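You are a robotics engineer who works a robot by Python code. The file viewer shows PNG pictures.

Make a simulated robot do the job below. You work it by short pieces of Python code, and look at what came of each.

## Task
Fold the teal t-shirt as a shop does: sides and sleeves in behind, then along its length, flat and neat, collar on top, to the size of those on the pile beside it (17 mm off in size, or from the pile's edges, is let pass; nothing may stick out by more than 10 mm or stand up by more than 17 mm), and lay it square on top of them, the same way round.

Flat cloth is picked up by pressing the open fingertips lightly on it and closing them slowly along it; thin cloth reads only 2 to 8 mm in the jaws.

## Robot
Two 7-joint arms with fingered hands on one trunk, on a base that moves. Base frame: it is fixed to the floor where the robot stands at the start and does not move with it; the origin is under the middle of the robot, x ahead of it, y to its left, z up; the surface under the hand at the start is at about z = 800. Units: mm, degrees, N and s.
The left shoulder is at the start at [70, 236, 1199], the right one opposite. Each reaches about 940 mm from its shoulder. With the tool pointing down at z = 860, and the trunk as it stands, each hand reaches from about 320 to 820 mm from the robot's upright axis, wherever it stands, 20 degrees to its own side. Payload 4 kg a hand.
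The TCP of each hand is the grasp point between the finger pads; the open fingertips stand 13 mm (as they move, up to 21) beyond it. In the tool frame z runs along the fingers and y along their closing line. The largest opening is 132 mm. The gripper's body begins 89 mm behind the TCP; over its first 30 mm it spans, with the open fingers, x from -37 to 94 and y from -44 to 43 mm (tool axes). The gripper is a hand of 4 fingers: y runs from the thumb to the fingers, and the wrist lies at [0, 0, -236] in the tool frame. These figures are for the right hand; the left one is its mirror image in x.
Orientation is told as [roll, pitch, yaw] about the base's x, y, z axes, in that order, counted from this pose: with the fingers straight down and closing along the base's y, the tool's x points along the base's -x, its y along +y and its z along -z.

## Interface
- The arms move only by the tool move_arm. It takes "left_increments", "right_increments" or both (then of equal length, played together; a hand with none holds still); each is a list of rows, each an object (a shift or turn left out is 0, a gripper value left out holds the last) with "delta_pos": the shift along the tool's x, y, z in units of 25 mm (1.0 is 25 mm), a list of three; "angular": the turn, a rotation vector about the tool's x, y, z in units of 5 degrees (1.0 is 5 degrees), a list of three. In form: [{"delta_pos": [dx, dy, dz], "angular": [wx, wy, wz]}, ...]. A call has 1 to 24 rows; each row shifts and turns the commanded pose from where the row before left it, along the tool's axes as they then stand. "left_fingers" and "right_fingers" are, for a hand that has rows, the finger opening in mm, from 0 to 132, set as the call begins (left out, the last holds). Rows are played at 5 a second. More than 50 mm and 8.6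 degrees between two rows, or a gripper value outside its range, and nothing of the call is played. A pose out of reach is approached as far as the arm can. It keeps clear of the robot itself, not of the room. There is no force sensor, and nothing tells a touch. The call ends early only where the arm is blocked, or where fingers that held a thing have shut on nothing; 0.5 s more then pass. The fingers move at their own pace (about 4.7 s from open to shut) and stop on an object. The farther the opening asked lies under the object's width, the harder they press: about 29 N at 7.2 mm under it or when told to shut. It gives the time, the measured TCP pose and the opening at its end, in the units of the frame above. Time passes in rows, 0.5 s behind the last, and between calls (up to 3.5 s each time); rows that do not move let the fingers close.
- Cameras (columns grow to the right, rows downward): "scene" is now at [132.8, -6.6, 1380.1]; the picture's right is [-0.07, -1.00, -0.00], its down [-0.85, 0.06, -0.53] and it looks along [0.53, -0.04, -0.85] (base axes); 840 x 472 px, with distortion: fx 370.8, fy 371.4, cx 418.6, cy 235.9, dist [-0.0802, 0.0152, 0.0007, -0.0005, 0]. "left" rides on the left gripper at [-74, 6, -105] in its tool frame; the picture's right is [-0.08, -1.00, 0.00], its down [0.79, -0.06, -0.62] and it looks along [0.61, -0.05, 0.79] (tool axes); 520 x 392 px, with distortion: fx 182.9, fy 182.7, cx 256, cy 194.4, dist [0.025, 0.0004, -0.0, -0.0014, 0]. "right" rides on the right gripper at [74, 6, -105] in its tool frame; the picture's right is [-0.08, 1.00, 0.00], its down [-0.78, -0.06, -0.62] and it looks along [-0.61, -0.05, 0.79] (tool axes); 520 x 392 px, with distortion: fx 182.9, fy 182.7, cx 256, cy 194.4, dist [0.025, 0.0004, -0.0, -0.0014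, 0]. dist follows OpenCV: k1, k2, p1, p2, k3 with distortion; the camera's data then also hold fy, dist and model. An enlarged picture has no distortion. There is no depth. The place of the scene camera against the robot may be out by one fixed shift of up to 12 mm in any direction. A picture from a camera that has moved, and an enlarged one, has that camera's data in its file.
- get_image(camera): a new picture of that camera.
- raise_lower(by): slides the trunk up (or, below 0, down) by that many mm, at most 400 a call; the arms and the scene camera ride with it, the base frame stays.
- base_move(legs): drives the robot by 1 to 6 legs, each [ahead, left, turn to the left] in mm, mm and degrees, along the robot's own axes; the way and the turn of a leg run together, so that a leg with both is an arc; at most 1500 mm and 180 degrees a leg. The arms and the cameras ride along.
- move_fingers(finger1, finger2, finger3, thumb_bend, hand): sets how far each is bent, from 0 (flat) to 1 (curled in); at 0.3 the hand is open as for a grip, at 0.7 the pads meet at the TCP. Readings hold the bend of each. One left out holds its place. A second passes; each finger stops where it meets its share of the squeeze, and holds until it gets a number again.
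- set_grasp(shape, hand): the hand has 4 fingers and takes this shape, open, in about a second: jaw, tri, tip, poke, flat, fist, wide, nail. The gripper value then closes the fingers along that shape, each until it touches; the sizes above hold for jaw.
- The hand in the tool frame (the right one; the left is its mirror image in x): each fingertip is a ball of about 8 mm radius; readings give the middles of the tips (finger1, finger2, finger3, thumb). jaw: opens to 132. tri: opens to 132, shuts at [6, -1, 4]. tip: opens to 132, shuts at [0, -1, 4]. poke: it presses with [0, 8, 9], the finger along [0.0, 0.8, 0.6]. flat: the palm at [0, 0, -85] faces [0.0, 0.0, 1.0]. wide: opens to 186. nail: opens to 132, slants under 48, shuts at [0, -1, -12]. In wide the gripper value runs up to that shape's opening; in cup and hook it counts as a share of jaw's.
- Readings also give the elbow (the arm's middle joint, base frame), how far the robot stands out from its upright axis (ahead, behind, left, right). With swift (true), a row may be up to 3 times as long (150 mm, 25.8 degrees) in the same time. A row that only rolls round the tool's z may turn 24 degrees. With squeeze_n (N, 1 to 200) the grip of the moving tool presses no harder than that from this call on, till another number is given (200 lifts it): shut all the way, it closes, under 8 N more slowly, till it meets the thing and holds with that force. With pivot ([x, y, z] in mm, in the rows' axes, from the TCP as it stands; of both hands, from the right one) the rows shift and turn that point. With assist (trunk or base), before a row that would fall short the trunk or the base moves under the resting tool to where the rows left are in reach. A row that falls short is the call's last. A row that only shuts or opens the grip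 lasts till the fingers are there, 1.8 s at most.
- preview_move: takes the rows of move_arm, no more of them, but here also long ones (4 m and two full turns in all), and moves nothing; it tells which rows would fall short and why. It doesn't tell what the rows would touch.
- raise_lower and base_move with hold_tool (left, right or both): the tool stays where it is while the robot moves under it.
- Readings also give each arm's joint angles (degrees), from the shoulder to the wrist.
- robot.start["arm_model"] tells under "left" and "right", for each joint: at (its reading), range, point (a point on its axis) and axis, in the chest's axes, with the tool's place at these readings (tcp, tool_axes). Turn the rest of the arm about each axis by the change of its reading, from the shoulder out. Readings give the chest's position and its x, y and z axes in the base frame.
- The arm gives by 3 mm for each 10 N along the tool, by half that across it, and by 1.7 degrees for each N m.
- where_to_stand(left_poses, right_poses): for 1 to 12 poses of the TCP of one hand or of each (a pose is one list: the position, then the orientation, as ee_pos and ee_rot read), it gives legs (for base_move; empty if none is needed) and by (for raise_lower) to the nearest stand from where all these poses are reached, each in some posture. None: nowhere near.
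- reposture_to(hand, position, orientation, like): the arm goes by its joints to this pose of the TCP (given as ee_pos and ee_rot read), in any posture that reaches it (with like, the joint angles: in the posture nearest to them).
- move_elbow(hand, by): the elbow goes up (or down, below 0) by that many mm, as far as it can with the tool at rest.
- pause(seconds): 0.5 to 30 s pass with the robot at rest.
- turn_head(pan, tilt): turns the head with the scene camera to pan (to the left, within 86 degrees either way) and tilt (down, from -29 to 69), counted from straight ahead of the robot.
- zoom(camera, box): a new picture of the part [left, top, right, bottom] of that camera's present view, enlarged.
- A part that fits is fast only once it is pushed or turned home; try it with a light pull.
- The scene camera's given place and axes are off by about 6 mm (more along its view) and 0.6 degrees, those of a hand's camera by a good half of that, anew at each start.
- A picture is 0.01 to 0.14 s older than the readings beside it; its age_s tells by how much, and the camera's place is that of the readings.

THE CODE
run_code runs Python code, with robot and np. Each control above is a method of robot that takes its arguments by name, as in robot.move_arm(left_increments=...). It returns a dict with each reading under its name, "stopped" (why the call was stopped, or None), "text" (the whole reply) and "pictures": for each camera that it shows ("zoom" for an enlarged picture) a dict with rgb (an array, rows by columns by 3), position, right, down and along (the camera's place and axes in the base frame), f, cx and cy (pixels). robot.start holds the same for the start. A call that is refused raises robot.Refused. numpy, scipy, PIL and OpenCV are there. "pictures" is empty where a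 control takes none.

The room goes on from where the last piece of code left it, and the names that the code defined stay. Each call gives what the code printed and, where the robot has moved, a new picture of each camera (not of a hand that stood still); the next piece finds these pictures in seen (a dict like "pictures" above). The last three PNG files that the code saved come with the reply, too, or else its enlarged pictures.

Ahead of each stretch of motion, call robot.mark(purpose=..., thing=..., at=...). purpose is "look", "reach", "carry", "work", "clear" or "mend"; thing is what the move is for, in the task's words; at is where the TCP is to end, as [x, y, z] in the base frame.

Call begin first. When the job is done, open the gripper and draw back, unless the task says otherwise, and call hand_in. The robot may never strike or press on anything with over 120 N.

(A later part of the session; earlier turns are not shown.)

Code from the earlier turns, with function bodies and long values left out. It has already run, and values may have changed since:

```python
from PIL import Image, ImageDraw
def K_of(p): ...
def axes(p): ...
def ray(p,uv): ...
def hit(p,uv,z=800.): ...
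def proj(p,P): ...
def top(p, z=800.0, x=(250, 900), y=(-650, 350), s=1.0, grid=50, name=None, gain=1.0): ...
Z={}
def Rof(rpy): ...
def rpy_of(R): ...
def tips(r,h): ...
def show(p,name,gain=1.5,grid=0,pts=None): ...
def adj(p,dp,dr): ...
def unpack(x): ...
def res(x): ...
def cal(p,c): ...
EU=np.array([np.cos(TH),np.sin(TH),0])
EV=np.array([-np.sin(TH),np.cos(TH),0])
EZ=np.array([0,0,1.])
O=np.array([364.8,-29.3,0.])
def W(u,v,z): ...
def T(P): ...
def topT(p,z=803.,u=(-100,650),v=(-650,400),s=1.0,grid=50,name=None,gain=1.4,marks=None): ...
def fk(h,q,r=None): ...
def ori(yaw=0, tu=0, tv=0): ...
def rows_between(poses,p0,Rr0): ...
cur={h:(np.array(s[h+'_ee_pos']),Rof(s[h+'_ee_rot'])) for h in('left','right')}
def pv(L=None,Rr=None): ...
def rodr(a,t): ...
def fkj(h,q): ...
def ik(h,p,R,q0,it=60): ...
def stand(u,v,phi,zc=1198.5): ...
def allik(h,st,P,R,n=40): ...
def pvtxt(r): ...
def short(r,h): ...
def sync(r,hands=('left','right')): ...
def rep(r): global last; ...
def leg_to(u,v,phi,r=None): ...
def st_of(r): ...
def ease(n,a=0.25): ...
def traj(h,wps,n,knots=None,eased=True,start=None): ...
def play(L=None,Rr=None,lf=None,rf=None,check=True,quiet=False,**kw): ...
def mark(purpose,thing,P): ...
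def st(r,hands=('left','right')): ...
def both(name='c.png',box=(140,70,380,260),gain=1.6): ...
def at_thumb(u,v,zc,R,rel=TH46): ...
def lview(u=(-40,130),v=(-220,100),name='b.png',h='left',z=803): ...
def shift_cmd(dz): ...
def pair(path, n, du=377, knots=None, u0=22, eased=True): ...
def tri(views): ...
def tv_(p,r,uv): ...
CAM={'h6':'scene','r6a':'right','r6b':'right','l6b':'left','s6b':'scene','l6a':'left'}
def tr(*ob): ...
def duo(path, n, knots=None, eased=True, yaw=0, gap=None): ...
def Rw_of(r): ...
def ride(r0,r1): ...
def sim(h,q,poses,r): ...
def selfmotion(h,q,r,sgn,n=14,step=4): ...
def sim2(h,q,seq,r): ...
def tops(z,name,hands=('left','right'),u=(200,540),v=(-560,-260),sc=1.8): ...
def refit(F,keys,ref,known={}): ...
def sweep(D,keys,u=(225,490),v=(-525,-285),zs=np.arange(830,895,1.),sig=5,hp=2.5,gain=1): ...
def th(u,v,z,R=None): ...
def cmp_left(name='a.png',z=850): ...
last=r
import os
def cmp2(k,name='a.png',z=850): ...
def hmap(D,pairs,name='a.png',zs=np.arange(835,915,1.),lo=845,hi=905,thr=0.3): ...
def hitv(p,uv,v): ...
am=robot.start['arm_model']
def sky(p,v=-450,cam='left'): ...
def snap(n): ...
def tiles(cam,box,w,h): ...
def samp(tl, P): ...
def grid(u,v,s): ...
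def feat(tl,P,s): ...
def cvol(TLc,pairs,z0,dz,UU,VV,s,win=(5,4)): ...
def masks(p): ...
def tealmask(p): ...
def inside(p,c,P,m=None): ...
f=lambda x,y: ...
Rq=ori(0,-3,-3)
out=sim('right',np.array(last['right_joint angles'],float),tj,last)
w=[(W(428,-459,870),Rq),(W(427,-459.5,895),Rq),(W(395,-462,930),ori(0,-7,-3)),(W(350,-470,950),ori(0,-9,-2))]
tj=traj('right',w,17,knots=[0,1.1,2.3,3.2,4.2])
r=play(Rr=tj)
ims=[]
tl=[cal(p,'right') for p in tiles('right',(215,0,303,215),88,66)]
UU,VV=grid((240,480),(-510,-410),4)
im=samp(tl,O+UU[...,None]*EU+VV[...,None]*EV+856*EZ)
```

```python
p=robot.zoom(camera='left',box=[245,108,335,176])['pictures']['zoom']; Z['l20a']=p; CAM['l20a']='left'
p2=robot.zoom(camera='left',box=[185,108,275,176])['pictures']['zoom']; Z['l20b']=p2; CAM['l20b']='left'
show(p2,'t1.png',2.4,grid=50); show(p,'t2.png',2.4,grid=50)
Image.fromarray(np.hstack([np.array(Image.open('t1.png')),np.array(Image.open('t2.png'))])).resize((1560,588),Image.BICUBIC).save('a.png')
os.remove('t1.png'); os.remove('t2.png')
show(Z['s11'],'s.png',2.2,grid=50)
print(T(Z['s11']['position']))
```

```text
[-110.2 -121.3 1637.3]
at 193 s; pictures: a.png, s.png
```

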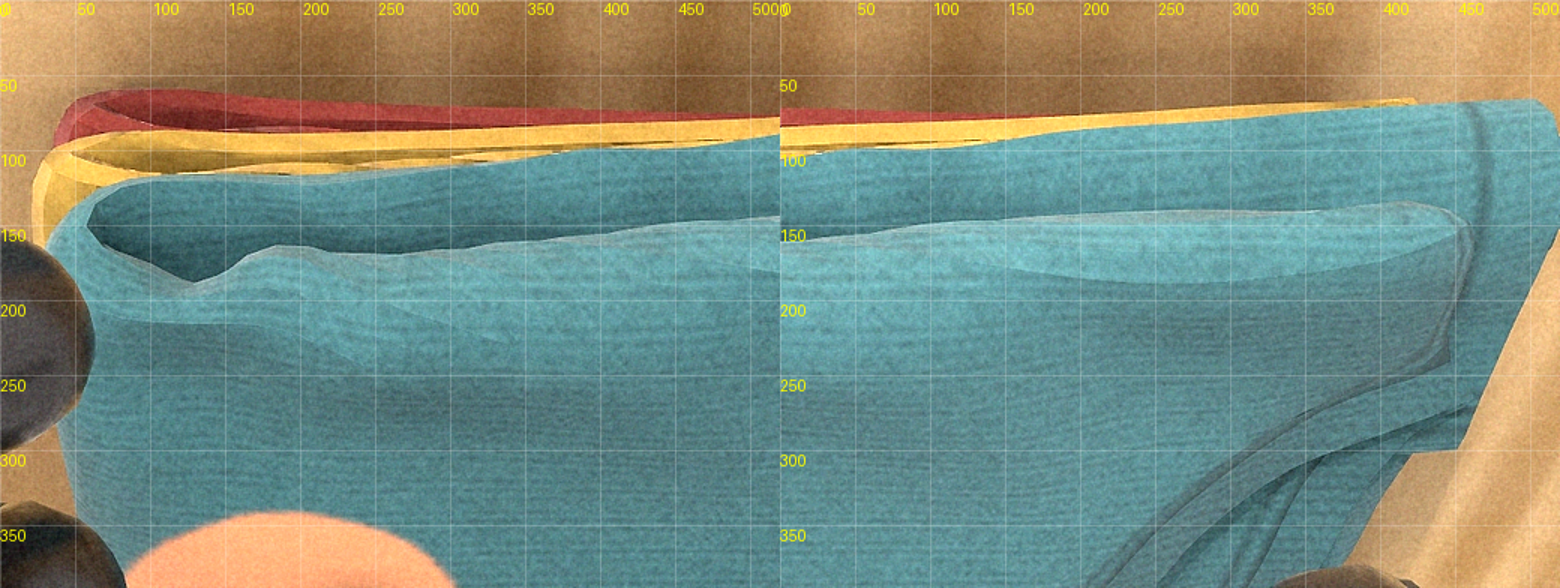

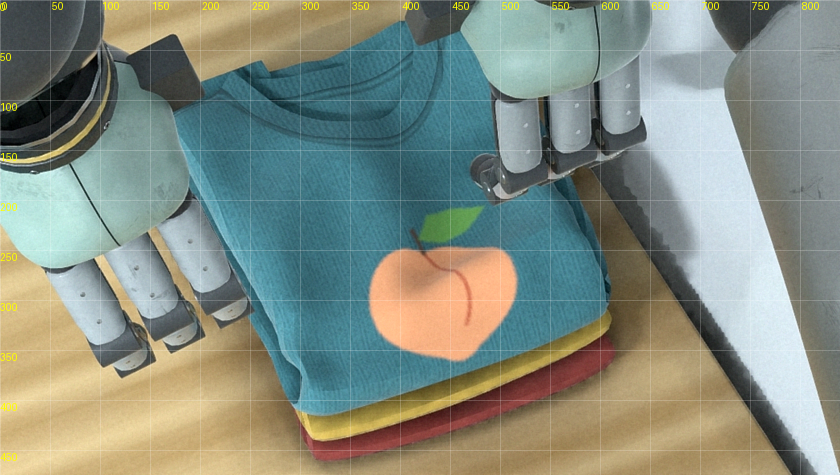

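```python
p=Z['r20']; pc=p
Rr_=Rof(last['right_ee_rot']); Pp=np.array(last['right_ee_pos'])
def toolhit(uv,x):
    r_=ray(pc,[uv])[0]@Rr_; o=(np.array(pc['position'])-Pp)@Rr_
    return (o+r_*(x-o[0])/r_[0]).round(1)
print('ball',toolhit((283,150),23),'dip',toolhit((315,144),33),'pip',toolhit((370,174),34))
print(am['left']['range'])
q=np.array(last['left_joint angles'],float)
for tu in (0,-5,-10):
    w=[(W(340,-262,965),ori(45,tu-3,12)),(W(385,-282,935),ori(0,tu,8)),(W(400,-285,870),ori(0,tu,22)),(W(405,-320,856),ori(0,tu,22)),(W(350,-290,870),ori(0,tu,22)),(W(350,-315,824),ori(0,tu,22))]
    tj=traj('left',w,24,eased=False)
    out=sim('left',q,tj,last); print(tu,[int(o_[2]) for o_ in out]); 
    for i in (11,15,18,23): print('   ',T(tj[i][0]),out[i][0].round(),out[i][1][3].round())
    print(robot.preview_move(left_increments=rows_between(tj,*cur['left']))['text'][:300])
```

```text
ball [23.  20.6  6. ] dip [ 33.   35.5 -11.1] pip [ 34.   47.6 -44.7]
[[-66.0, 170.0], [-23.0, 147.0], [-147.0, 147.0], [2.0, 144.0], [-84.0, 84.0], [-115.0, 115.0], [-172.0, 172.0]]
0 [1, 1, 1, 1, 1, 1, 1, 1, 1, 1, 1, 1, 1, 1, 1, 1, 1, 1, 1, 1, 1, 1, 1, 1]
    [ 373.4 -277.8  947. ] [  99.    8. -115.   68.  -62.   18.  -83.] [ 246.   26. 1330.]
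    [ 392.4 -283.1  908.3] [  96.    9. -118.   64.  -53.   19.  -98.] [ 250.   32. 1306.]
    [ 403.5 -305.6  860. ] [  88.    9. -118.   59.  -43.   18. -101.] [ 250.   35. 1261.]
    [ 350. -315.  824.] [  85.   10. -116.   68.  -41.    9.  -97.] [ 250.   41. 1242.]
every row is in reach
left fingertips at the last pose, as now bent (base frame): [[684.0, -369.0, 803.0], [661.0, -365.0, 803.0], [638.0, -361.0, 803.0], [647.0, -444.0, 836.0]]
-5 [1, 1, 1, 1, 1, 1, 1, 1, 1, 1, 1, 1, 1, 1, 1, 1, 1, 1, 1, 1, 1, 1, 1, 1]
    [ 373.3 -277.7  947. ] [ 100.    9. -114.   73.  -61.   11.  -79.] [ 248.   33. 1333.]
    [ 392.3 -283.1  908.5] [  96.   10. -118.   70.  -52.   11.  -95.] [ 252.   41. 1310.]
    [ 403.4 -305.3  860.1] [  89.   11. -118.   65.  -41.    9.  -99.] [ 253.   45. 1266.]
    [ 350. -315.  824.] [  86.   11. -117.   73.  -40.    1.  -95.] [ 251.   45. 1245.]
every row is in reach
left fingertips at the last pose, as now bent (base frame): [[684.0, -369.0, 805.0], [662.0, -365.0, 803.0], [639.0, -361.0, 801.0], [646.0, -444.0, 836.0]]
-10 [1, 1, 1, 1, 1, 1, 1, 1, 1, 1, 1, 1, 1, 1, 1, 1, 1, 1, 1, 1, 1, 1, 1, 1]
    [ 373.  -277.6  947.3] [ 100.   10. -114.   78.  -61.    4.  -76.] [ 248.   38. 1336.]
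    [ 392.2 -283.1  909.2] [  97.   11. -118.   75.  -51.    4.  -92.] [ 253.   45. 1314.]
    [ 403.3 -304.5  860.4] [  90.   12. -118.   71.  -40.    2.  -97.] [ 255.   52. 1270.]
    [ 350. -315.  824.] [  86.   11. -118.   77.  -38.   -6.  -93.] [ 252.   47. 1249.]
every row is in reach
left fingertips at the last pose, as now bent (base frame): [[685.0, -369.0, 807.0], [663.0, -365.0, 803.0], [641.0, -362.0, 799.0], [646.0, -444.0, 836.0]]
at 193 s; pictures: scene
```

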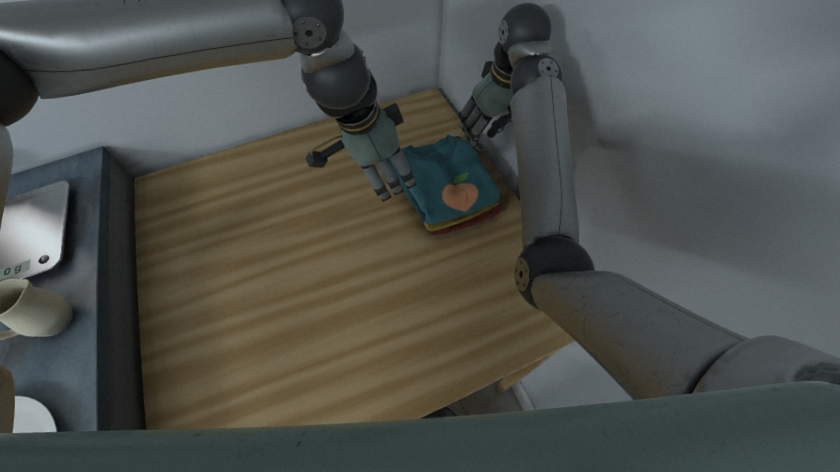

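```python
w=[(W(340,-262,965),ori(45,-4,12)),(W(385,-284,935),ori(0,0,8))]
mark('mend','teal t-shirt',w[-1][0])
r=robot.move_fingers(finger1=0.68,finger2=0.68,finger3=0.68,thumb_bend=0.1,hand='left'); rep(r)
tj=traj('left',w,18,knots=[0,1,2])
r=play(L=tj)
st(r,('left',)); print(T(tips(r,'left')))
Z['l21']=robot.get_image(camera='left')['pictures']['left']; CAM['l21']='left'
print(T(Z['l21']['position']))
topT(cal(Z['l21'],'left'),z=846,u=(220,500),v=(-400,-240),s=3.2,grid=10,name='a.png',gain=2.2)
```

```text
t 194.3 base T [-235.  -69.] -20.3 chest z 1286.2 out [720.0, 290.0, 410.0, 300.0]
 left: T [ 298.9 -245.5  990.4] err [-0.1 -0.2 -0.4] rot [-10.1  14.8  88.2] w 76.4 elb [ 261.  116. 1318.] q [ 96.  24. -97. 102. -71.  -8.   8.]
 right: T [ 350.2 -470.1  947.8] err [ 0.2 -0.1 -2.2] rot [ 2.3 -9.   0.1] w 19.7 elb [  -2. -362. 1047.] q [  41.   -7.    5.   77.  -11. -110. -100.]
t 198.4 base T [-235.  -69.] -20.3 chest z 1286.1 out [750.0, 290.0, 310.0, 300.0]
 left: T [ 385.2 -285.6  935.5] err [ 0.2 -1.6  0.5] rot [-8.   0.  -0.1] w 95.0 elb [ 235.   -0. 1326.] q [  99.    3. -119.   60.  -61.   23.  -98.]
 right: T [ 350.2 -470.7  947.6] err [ 0.2 -0.7 -2.4] rot [ 2.3 -9.   0.1] w 19.7 elb [  -2. -362. 1046.] q [  41.   -7.    5.   77.  -11. -110. -100.]
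  left cmd z 935.0 err [ 0.2 -1.6  0.5] tipz [920.1 920.8 921.3 948.5] rel [ 11.9   5.8  10.7   5.3  10.8   4.7 -95.6  -7.8] bend [0.68, 0.68, 0.68, 0.3] w 95.0 rot [-8.   0.  -0.1]
[[ 407.9 -274.7  928.1]
 [ 385.3 -275.7  928.8]
 [ 362.5 -275.5  929.3]
 [ 385.2 -379.2  956.5]]
[ 460.3 -265.3 1037.6]
at 198 s; pictures: scene, left, a.png
```

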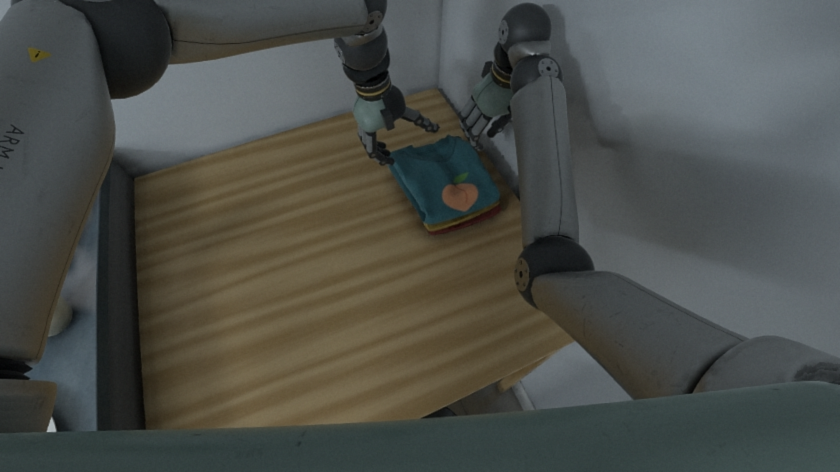

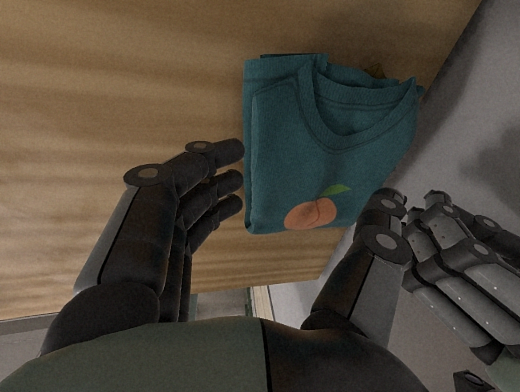

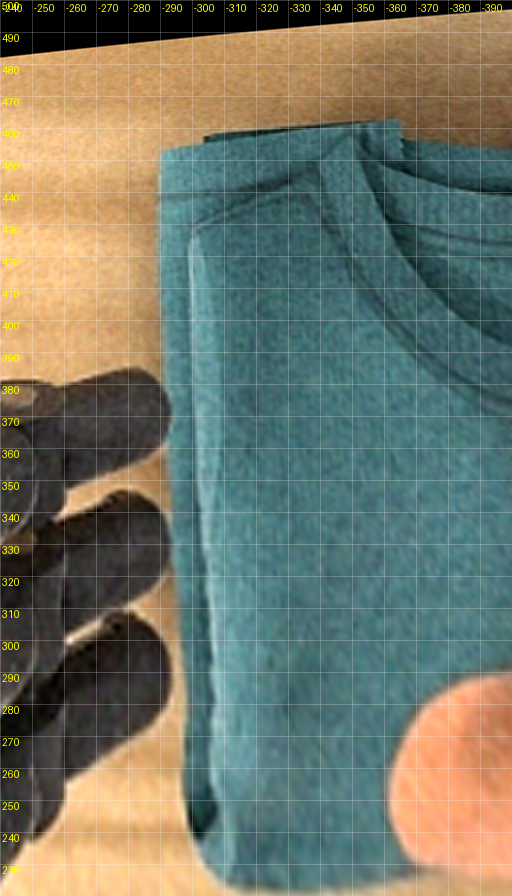

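```python
Z['l21z']=robot.zoom(camera='left',box=[225,40,445,245])['pictures']['zoom']; CAM['l21z']='left'
TL21=tiles('left',(235,42,430,240),100,75)
tl=[cal(p,'left') for p in TL21]
def mosaic(tl,z,u,v,s,name,gain=2.5,g=20):
    UU,VV=grid(u,v,s); im=samp(tl,O+UU[...,None]*EU+VV[...,None]*EV+z*EZ)
    I=Image.fromarray(np.clip(im*gain,0,255).astype(np.uint8)); d=ImageDraw.Draw(I,'RGBA'); Wd,H=I.size
    for a in range(int(np.ceil(u[0]/g))*g,int(u[1])+1,g):
        r_=(u[1]-a)*s; d.line([(0,r_),(Wd,r_)],fill=(255,255,255,45)); d.text((2,r_),str(a),fill=(255,255,0,255))
    for a in range(int(np.ceil(v[0]/g))*g,int(v[1])+1,g):
        c=(v[1]-a)*s; d.line([(c,0),(c,H)],fill=(255,255,255,45)); d.text((c+2,2),str(a),fill=(255,255,0,255))
    I.save(name)
mosaic(tl,852,(220,480),(-510,-270),3.6,'a.png',gain=2.2)
p=robot.zoom(camera='left',box=[300,45,430,143])['pictures']['zoom']; Z['l21c']=p; CAM['l21c']='left'; show(p,'b.png',3,grid=50)
Z['s21']=robot.zoom(camera='scene',box=[375,120,515,240])['pictures']['zoom']; CAM['s21']='scene'; show(Z['s21'],'s.png',2.2,grid=50)
```

```text
at 198 s; pictures: a.png, b.png, s.png
```

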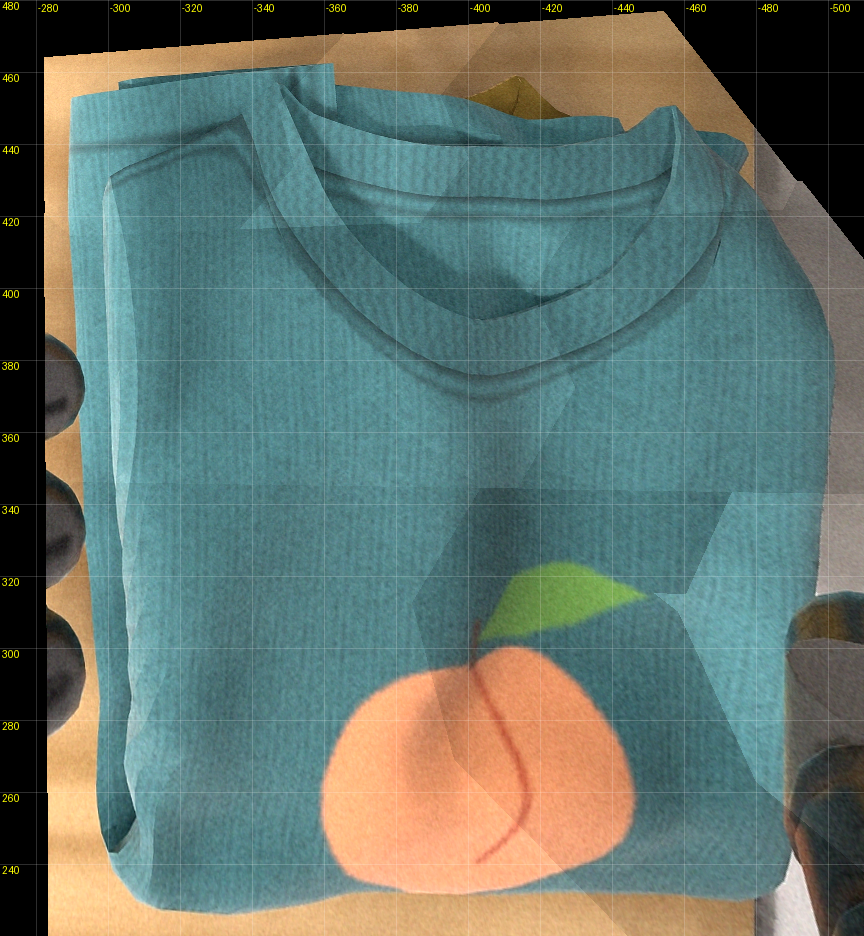

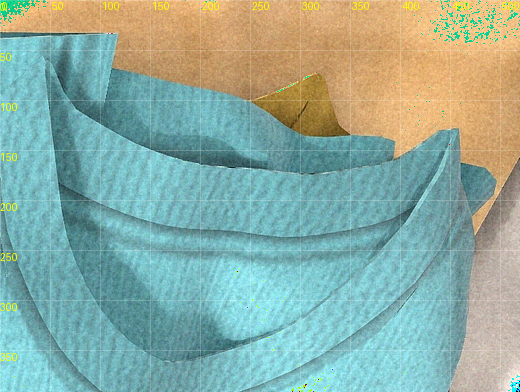

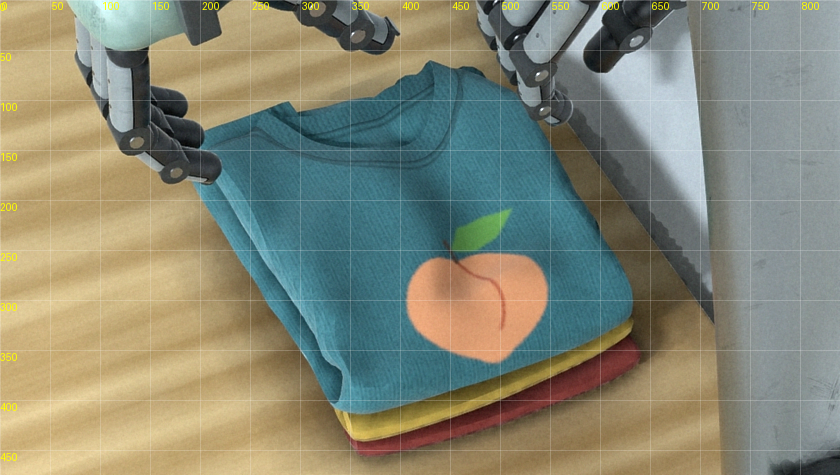

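```python
p21=cal(Z['l21z'],'left')
def m21(u,v,z=852): return ('l21z',tuple(proj(p21,W(u,v,z))[0]))
print('shoulder corner',tr(m21(431,-300.5),('l20a',(449,143))))
print('seam/collar',tr(m21(448,-337.5),('l20a',(446,240))),tr(m21(448,-337.5),('s21',(256,128))))
print('flap corner',tr(m21(462.3,-362.3),('l19z',(467,73))),tr(m21(462.3,-362.3),('s21',(289,102))))
print('hem corner',tr(m21(453,-290),('l20a',(507,68))))
print('near notch',tr(m21(253,-307.5),('l20b',(131,188))),tr(m21(253,-307.5),('s21',(341,372))))
print('leaf',tr(m21(314.7,-450.5),('l20',(202,275))),tr(m21(314.7,-450.5),('s21',(512,209))))
print('peak R',tr(m21(451,-457),('s21',(430,61))))
print('collar V',tr(m21(391,-403.5),('s21',(392,148))))
print('yellow peak',T(hit(p21,[m21(459,-414)[1]],832)))
# tangents in (v,z) at u=400
def tang(key,uv,u0):
    pc=cal(Z[key],CAM[key]); out=[]
    for z in (830,870):
        H=T(hit(pc,uv,z)); o=np.argsort(H[:,0]); out.append(np.interp(u0,H[o,0],H[o,1]))
    return np.round(out,1)
for u0 in (380,420):
    print(u0,'lower l20',tang('l20a',[(150,92),(250,81),(350,73),(450,67),(500,66)],u0),'l21',tang('l21z',[m21(*a)[1] for a in((340,-293.3),(390,-290.8),(420,-289),(450,-289.7))],u0))
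    print(u0,'top l20',tang('l20a',[(150,147),(250,141),(350,141),(420,135)],u0),'l21',tang('l21z',[m21(*a)[1] for a in((340,-302.3),(390,-299.7),(425,-298.8))],u0))
```

```text
shoulder corner (array([ 432.5, -298.7,  857.5]), [1.1, 1.1])
seam/collar (array([ 448.9, -335.9,  852. ]), [1.7, 1.7]) (array([ 448. , -336.3,  851.9]), [1.2, 1.2])
flap corner (array([ 463.1, -362.4,  848.4]), [1.6, 1.6]) (array([ 462.3, -363. ,  849. ]), [0.7, 0.7])
hem corner (array([ 453.2, -290.2,  837.6]), [1.5, 1.5])
near notch (array([ 266.5, -304.3,  863. ]), [1.3, 1.3]) (array([ 263.6, -305.5,  861.6]), [0.1, 0.1])
leaf (array([ 324.4, -438.1,  862.8]), [1.6, 1.6]) (array([ 324.4, -437.5,  864.2]), [1.0, 1.0])
peak R (array([ 451.2, -450. ,  858.4]), [0.5, 0.5])
collar V (array([ 394.3, -397.1,  860.8]), [0.1, 0.1])
yellow peak [[ 458.8 -429.2  832. ]]
380 lower l20 [-297.8 -271.3] l21 [-293.3 -289.7]
380 top l20 [-315.8 -287.4] l21 [-303.2 -297.8]
420 lower l20 [-294.5 -268.8] l21 [-291.3 -287.5]
420 top l20 [-315.7 -286.4] l21 [-302.1 -296.3]
at 198 s; pictures: none, as the robot has not moved
```

```python
RL=ori(0,0,27); FB=np.array([0,11.,5.3])
def fl(u,v,z,R=None):
    R=RL if R is None else R
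    return (W(u,v,z)-R@FB,R)
w=[fl(390,-268,890,ori(0,0,20)),fl(392,-270,860),fl(392,-279,853)]
tj=traj('left',w,12,knots=[0,1.2,2.2,3])
mark('mend','teal t-shirt',w[-1][0])
r=play(L=tj)
st(r,('left',)); print(T(tips(r,'left')))
Z['l22']=robot.zoom(camera='left',box=[170,30,400,230])['pictures']['zoom']; CAM['l22']='left'; show(Z['l22'],'a.png',2.4)
Z['s22']=robot.zoom(camera='scene',box=[375,120,515,240])['pictures']['zoom']; CAM['s22']='scene'; show(Z['s22'],'s.png',2.2)
```

```text
t 201.2 base T [-235.  -69.] -20.3 chest z 1285.6 out [740.0, 290.0, 400.0, 300.0]
 left: T [ 392.4 -287.2  862.3] err [ 0.4 -0.8 -0.4] rot [-27.1  -0.3  -0.1] w 94.6 elb [ 259.   86. 1262.] q [  88.   18. -116.   70.  -37.   13. -101.]
 right: T [ 350.3 -470.5  947.7] err [ 0.3 -0.5 -2.3] rot [ 2.3 -9.   0.1] w 19.7 elb [  -2. -362. 1046.] q [  41.   -7.    5.   77.  -11. -110. -100.]
  left cmd z 862.7 err [ 0.4 -0.8 -0.4] tipz [843.8 844.7 845.1 904.8] rel [ 11.9   5.8  10.7   5.3  10.8   4.7 -95.6  -7.8] bend [0.68, 0.68, 0.68, 0.2] w 94.6 rot [-27.1  -0.3  -0.1]
[[ 415.1 -279.2  851.8]
 [ 392.5 -280.   852.7]
 [ 369.7 -279.6  853.1]
 [ 392.1 -368.7  912.8]]
at 201 s; pictures: scene, left, a.png, s.png
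```

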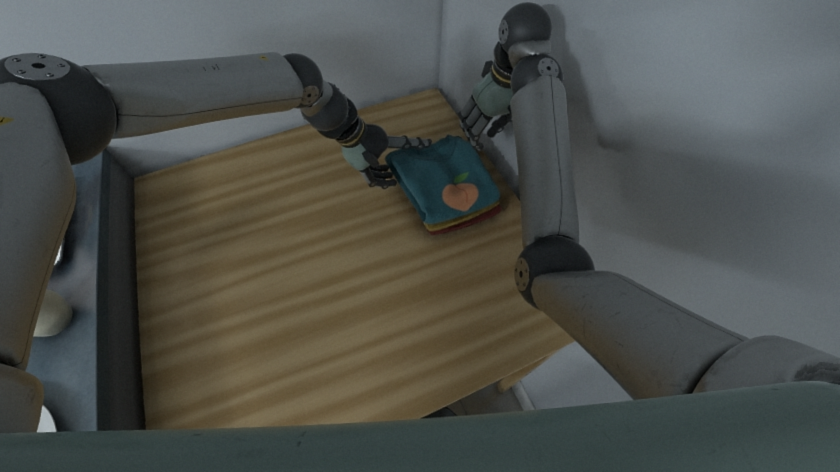

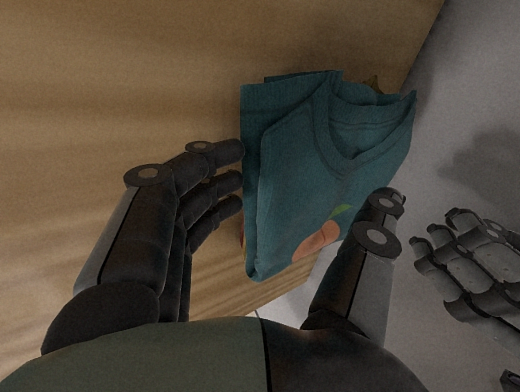

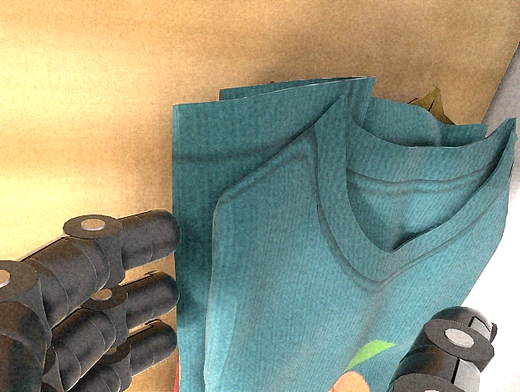

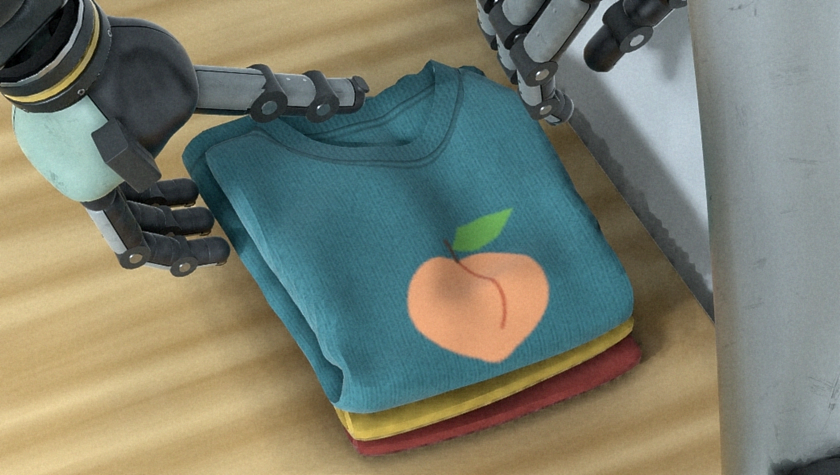

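```python
print('shoulder',tr(m21(431,-300.5),('l22',(216,197))),'hem corner',tr(m21(453,-290),('l22',(174,105))),'flap',tr(m21(462.3,-362.3),('l22',(376,77))))
print('ball in scene',proj(cal(Z['s22'],'scene'),tips(last,'left')).round(), 'in left',proj(cal(Z['l22'],'left'),tips(last,'left')).round(), proj(Z['l22'],tips(last,'left')).round())
for u0 in (380,420):
    print(u0,'lower l22',tang('l22',[(173,110),(173,200),(175,300),(177,380)],u0),'top',tang('l22',[(214,205),(211,260),(207,330),(205,385)],u0))
```

```text
shoulder (array([ 430.6, -298.4,  859.8]), [1.9, 1.9]) hem corner (array([ 451.9, -290.8,  842. ]), [0.7, 0.7]) flap (array([ 461.9, -362.5,  851.4]), [0.4, 0.4])
ball in scene [[188. 195.]
 [204. 221.]
 [219. 250.]
 [352.  97.]] in left [[152. 236.]
 [156. 294.]
 [155. 341.]
 [452. 332.]] [[174. 237.]
 [176. 296.]
 [174. 344.]
 [478. 336.]]
380 lower l22 [-298.3 -280.9] top [-316.6 -293.3]
420 lower l22 [-296.5 -278.9] top [-315.1 -291.5]
at 201 s; pictures: none, as the robot has not moved
```

```python
w=[fl(392,-286,854.5),fl(392,-301,854.5)]
tj=traj('left',w,6,knots=[0,1,3])
mark('mend','teal t-shirt',w[-1][0])
r=play(L=tj)
st(r,('left',)); print(T(tips(r,'left')))
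Z['l23']=robot.zoom(camera='left',box=[170,30,400,230])['pictures']['zoom']; CAM['l23']='left'; show(Z['l23'],'a.png',2.4)
Z['s23']=robot.zoom(camera='scene',box=[375,120,515,240])['pictures']['zoom']; CAM['s23']='scene'; show(Z['s23'],'s.png',2.2)
```

```text
t 202.9 base T [-235.  -69.] -20.3 chest z 1285.6 out [750.0, 290.0, 380.0, 300.0]
 left: T [ 392.  -309.6  863.7] err [ 0.  -1.2 -0.5] rot [-27.1  -0.3  -0.1] w 94.9 elb [ 255.   65. 1259.] q [  88.   14. -116.   67.  -38.   14. -100.]
 right: T [ 350.3 -470.5  947.7] err [ 0.3 -0.5 -2.3] rot [ 2.3 -9.   0.1] w 19.7 elb [  -2. -362. 1046.] q [  41.   -7.    5.   77.  -11. -110. -100.]
  left cmd z 864.2 err [ 0.  -1.2 -0.5] tipz [845.2 846.1 846.5 906.2] rel [ 11.9   5.8  10.7   5.3  10.8   4.7 -95.6  -7.8] bend [0.68, 0.68, 0.68, 0.23] w 94.9 rot [-27.1  -0.3  -0.1]
[[ 414.8 -301.7  853.2]
 [ 392.2 -302.5  854.1]
 [ 369.4 -302.1  854.5]
 [ 391.8 -391.1  914.2]]
at 203 s; pictures: scene, left, a.png, s.png
```

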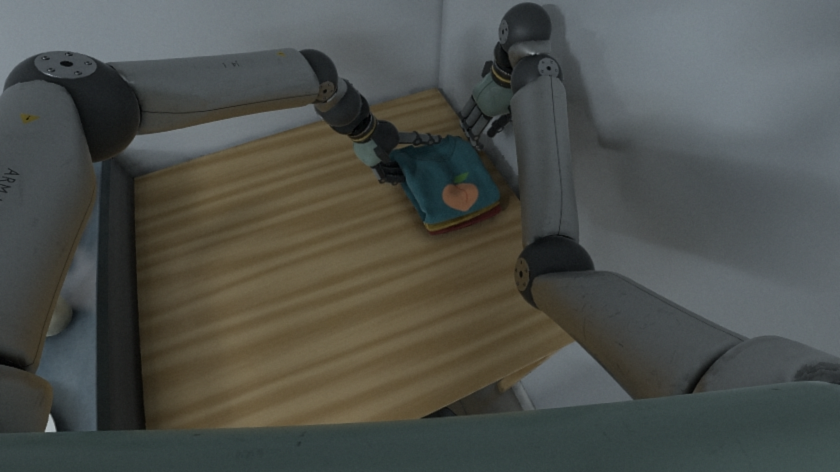

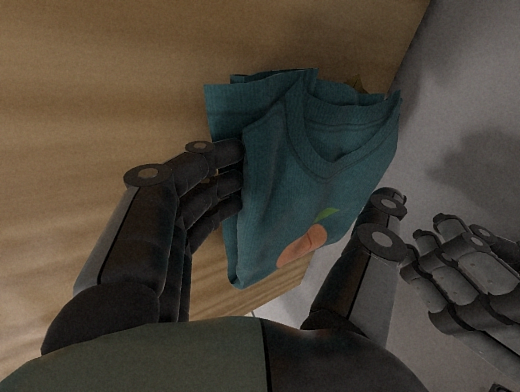

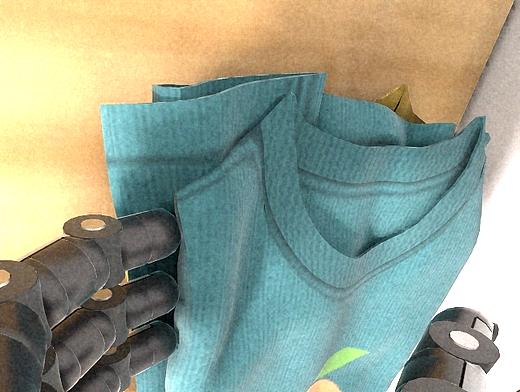

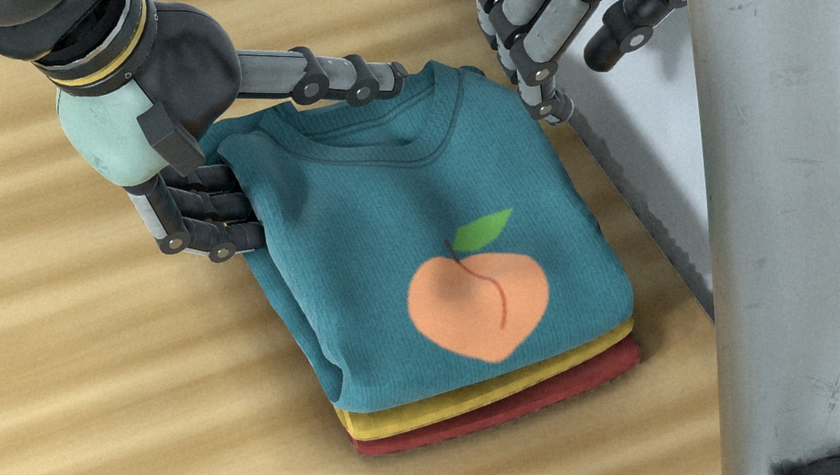

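```python
def cmpv(keys,z,u,v,s,name='a.png',gain=2.3,g=10):
    ims=[]
    for k in keys:
        topT(cal(Z[k],CAM[k]),z=z,u=u,v=v,s=s,grid=g,name='tmp.png',gain=gain); ims.append(np.array(Image.open('tmp.png')))
    os.remove('tmp.png'); Image.fromarray(np.hstack(ims)).save(name)
Z['l23f']=seen['left']; CAM['l23f']='left'
cmpv(['l22','l23'],842,(340,480),(-380,-265),5)
cmpv(['s22','s23'],842,(230,480),(-380,-265),3.5,'b.png')
```

```text
at 203 s; pictures: a.png, b.png
```

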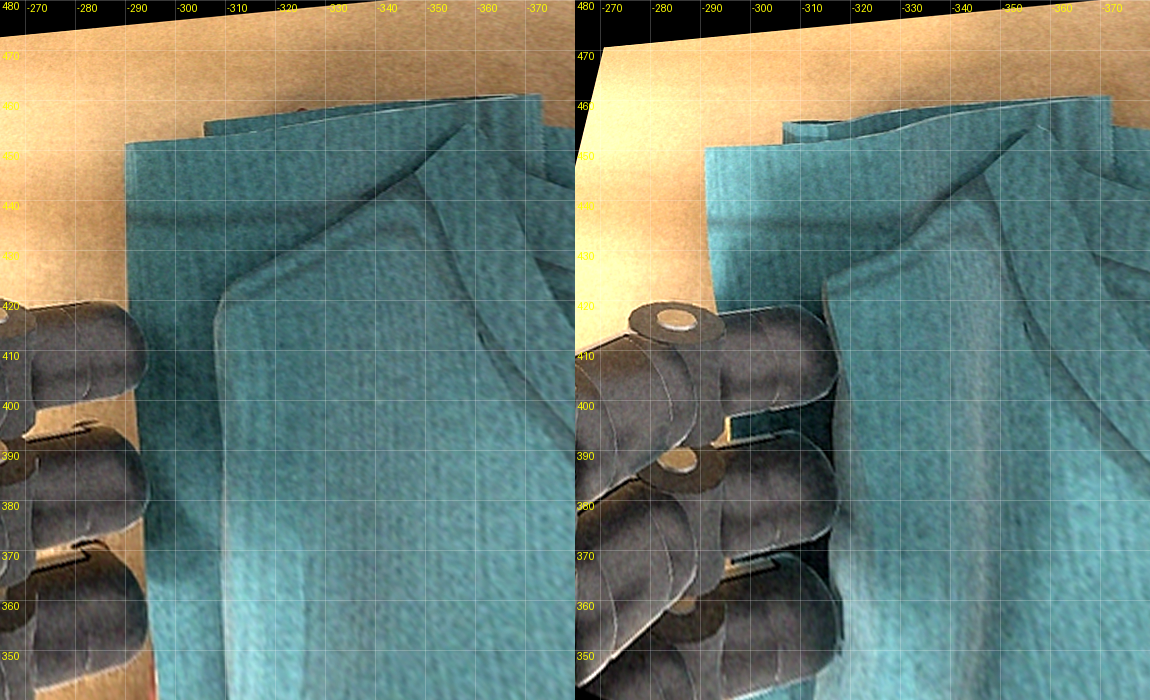

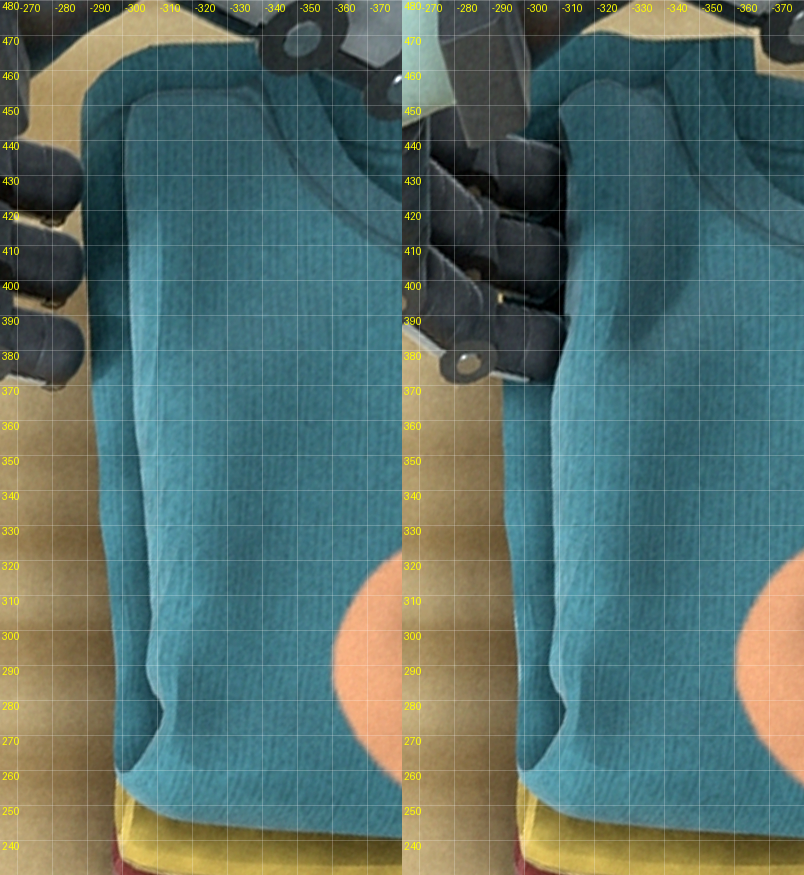

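```python
w=[fl(392,-304,853),fl(392,-315,853)]
tj=traj('left',w,5,knots=[0,1,3])
mark('mend','teal t-shirt',w[-1][0])
r=play(L=tj)
st(r,('left',)); print(T(tips(r,'left')))
Z['l24']=robot.zoom(camera='left',box=[150,30,380,230])['pictures']['zoom']; CAM['l24']='left'; show(Z['l24'],'c.png',2.4)
Z['s24']=robot.zoom(camera='scene',box=[375,120,515,240])['pictures']['zoom']; CAM['s24']='scene'
cmpv(['l22','l24'],842,(340,480),(-380,-265),5)
cmpv(['s22','s24'],842,(230,480),(-400,-265),3.5,'b.png')
```

```text
t 204.2 base T [-235.  -69.] -20.3 chest z 1285.6 out [750.0, 290.0, 370.0, 300.0]
 left: T [ 392.4 -322.9  862.8] err [ 0.4 -0.5  0.1] rot [-27.   -0.3  -0.1] w 95.8 elb [ 252.   50. 1257.] q [  87.   12. -116.   64.  -38.   14. -100.]
 right: T [ 350.3 -470.7  947.7] err [ 0.3 -0.7 -2.3] rot [ 2.3 -9.   0.1] w 19.7 elb [  -2. -362. 1046.] q [  41.   -7.    5.   77.  -11. -110. -100.]
  left cmd z 862.7 err [ 0.4 -0.5  0.1] tipz [844.3 845.2 845.6 907. ] rel [ 11.9   5.8  10.7   5.3  10.8   4.7 -96.9  -9.2] bend [0.68, 0.68, 0.68, 0.27] w 95.8 rot [-27.   -0.3  -0.1]
[[ 415.2 -315.   852.3]
 [ 392.5 -315.8  853.2]
 [ 369.7 -315.4  853.6]
 [ 391.5 -405.1  915. ]]
at 204 s; pictures: scene, left, c.png, a.png, b.png
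```

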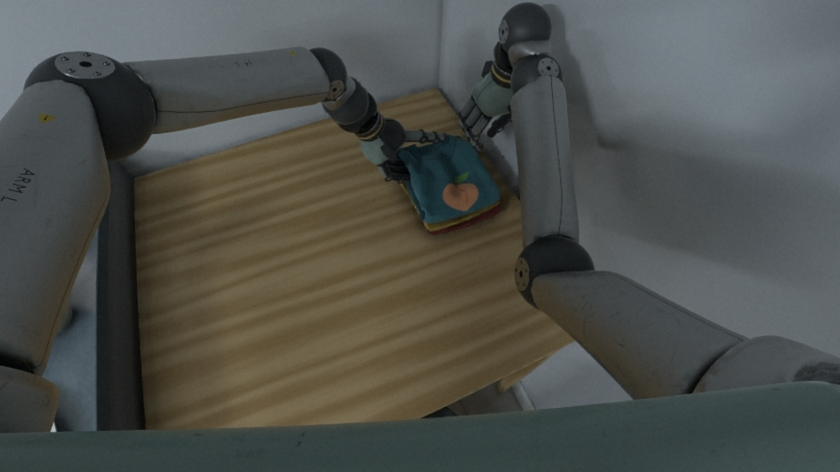

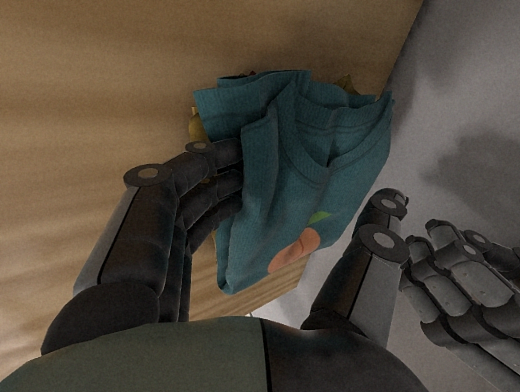

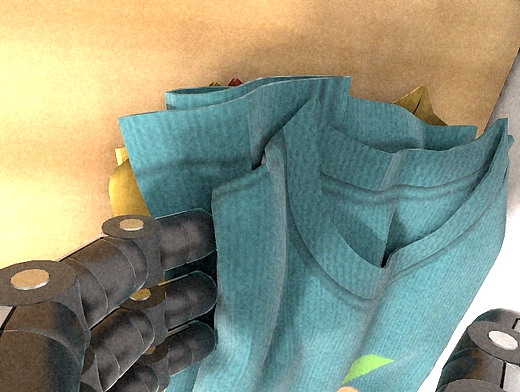

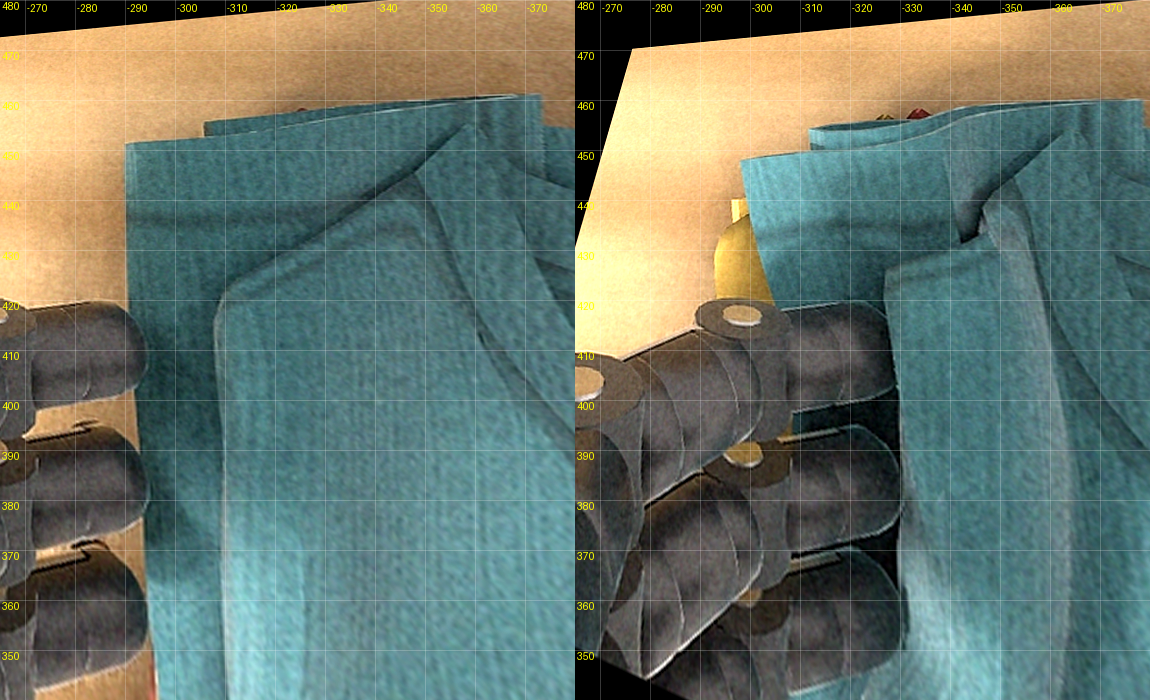

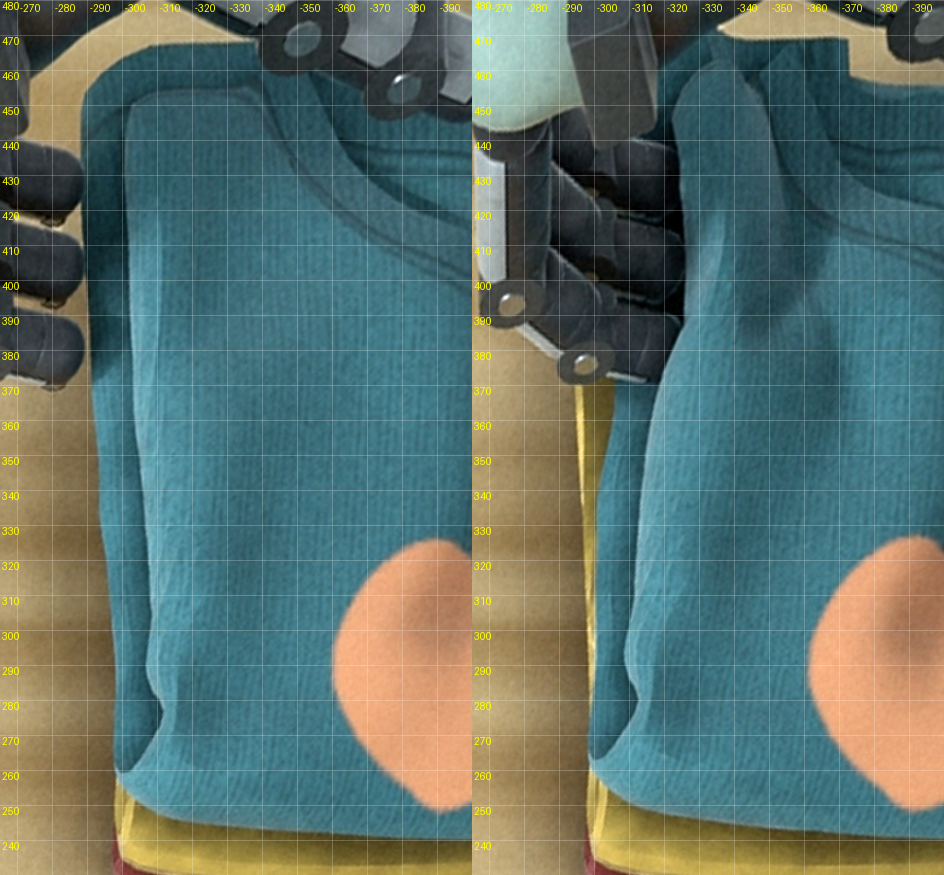

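```python
w=[fl(392,-314,861),fl(392,-296,865),fl(392,-280,875),fl(395,-290,900,ori(0,0,16))]
tj=traj('left',w,13,knots=[0,1,2,2.8,4])
mark('mend','teal t-shirt',w[-1][0])
r=play(L=tj)
st(r,('left',)); print(T(tips(r,'left')))
Z['l25']=robot.zoom(camera='left',box=[190,30,450,250])['pictures']['zoom']; CAM['l25']='left'; show(Z['l25'],'c.png',2.2)
Z['s25']=robot.zoom(camera='scene',box=[375,120,515,240])['pictures']['zoom']; CAM['s25']='scene'
cmpv(['l21z','l25'],846,(300,480),(-400,-270),4.5)
cmpv(['s22','s25'],850,(230,480),(-500,-270),2.8,'b.png',g=20)
```

```text
t 207.3 base T [-235.  -69.] -20.3 chest z 1285.6 out [760.0, 290.0, 340.0, 300.0]
 left: T [ 395.3 -300.1  908.2] err [ 0.3 -1.   0.1] rot [-16.   -0.1  -0.1] w 93.5 elb [ 246.   23. 1302.] q [  95.    8. -118.   62.  -51.   20.  -98.]
 right: T [ 350.2 -470.7  947.7] err [ 0.2 -0.7 -2.3] rot [ 2.3 -9.   0.1] w 19.7 elb [  -2. -362. 1046.] q [  41.   -7.    5.   77.  -11. -110. -100.]
  left cmd z 908.1 err [ 0.3 -1.   0.1] tipz [891.4 892.2 892.7 933.3] rel [ 11.9   5.8  10.7   5.3  10.8   4.7 -94.2  -7.4] bend [0.68, 0.68, 0.68, 0.19] w 93.5 rot [-16.   -0.1  -0.1]
[[ 418.  -290.3  899.4]
 [ 395.4 -291.3  900.2]
 [ 372.6 -291.   900.7]
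 [ 394.6 -388.7  941.3]]
at 207 s; pictures: scene, left, c.png, a.png, b.png
```

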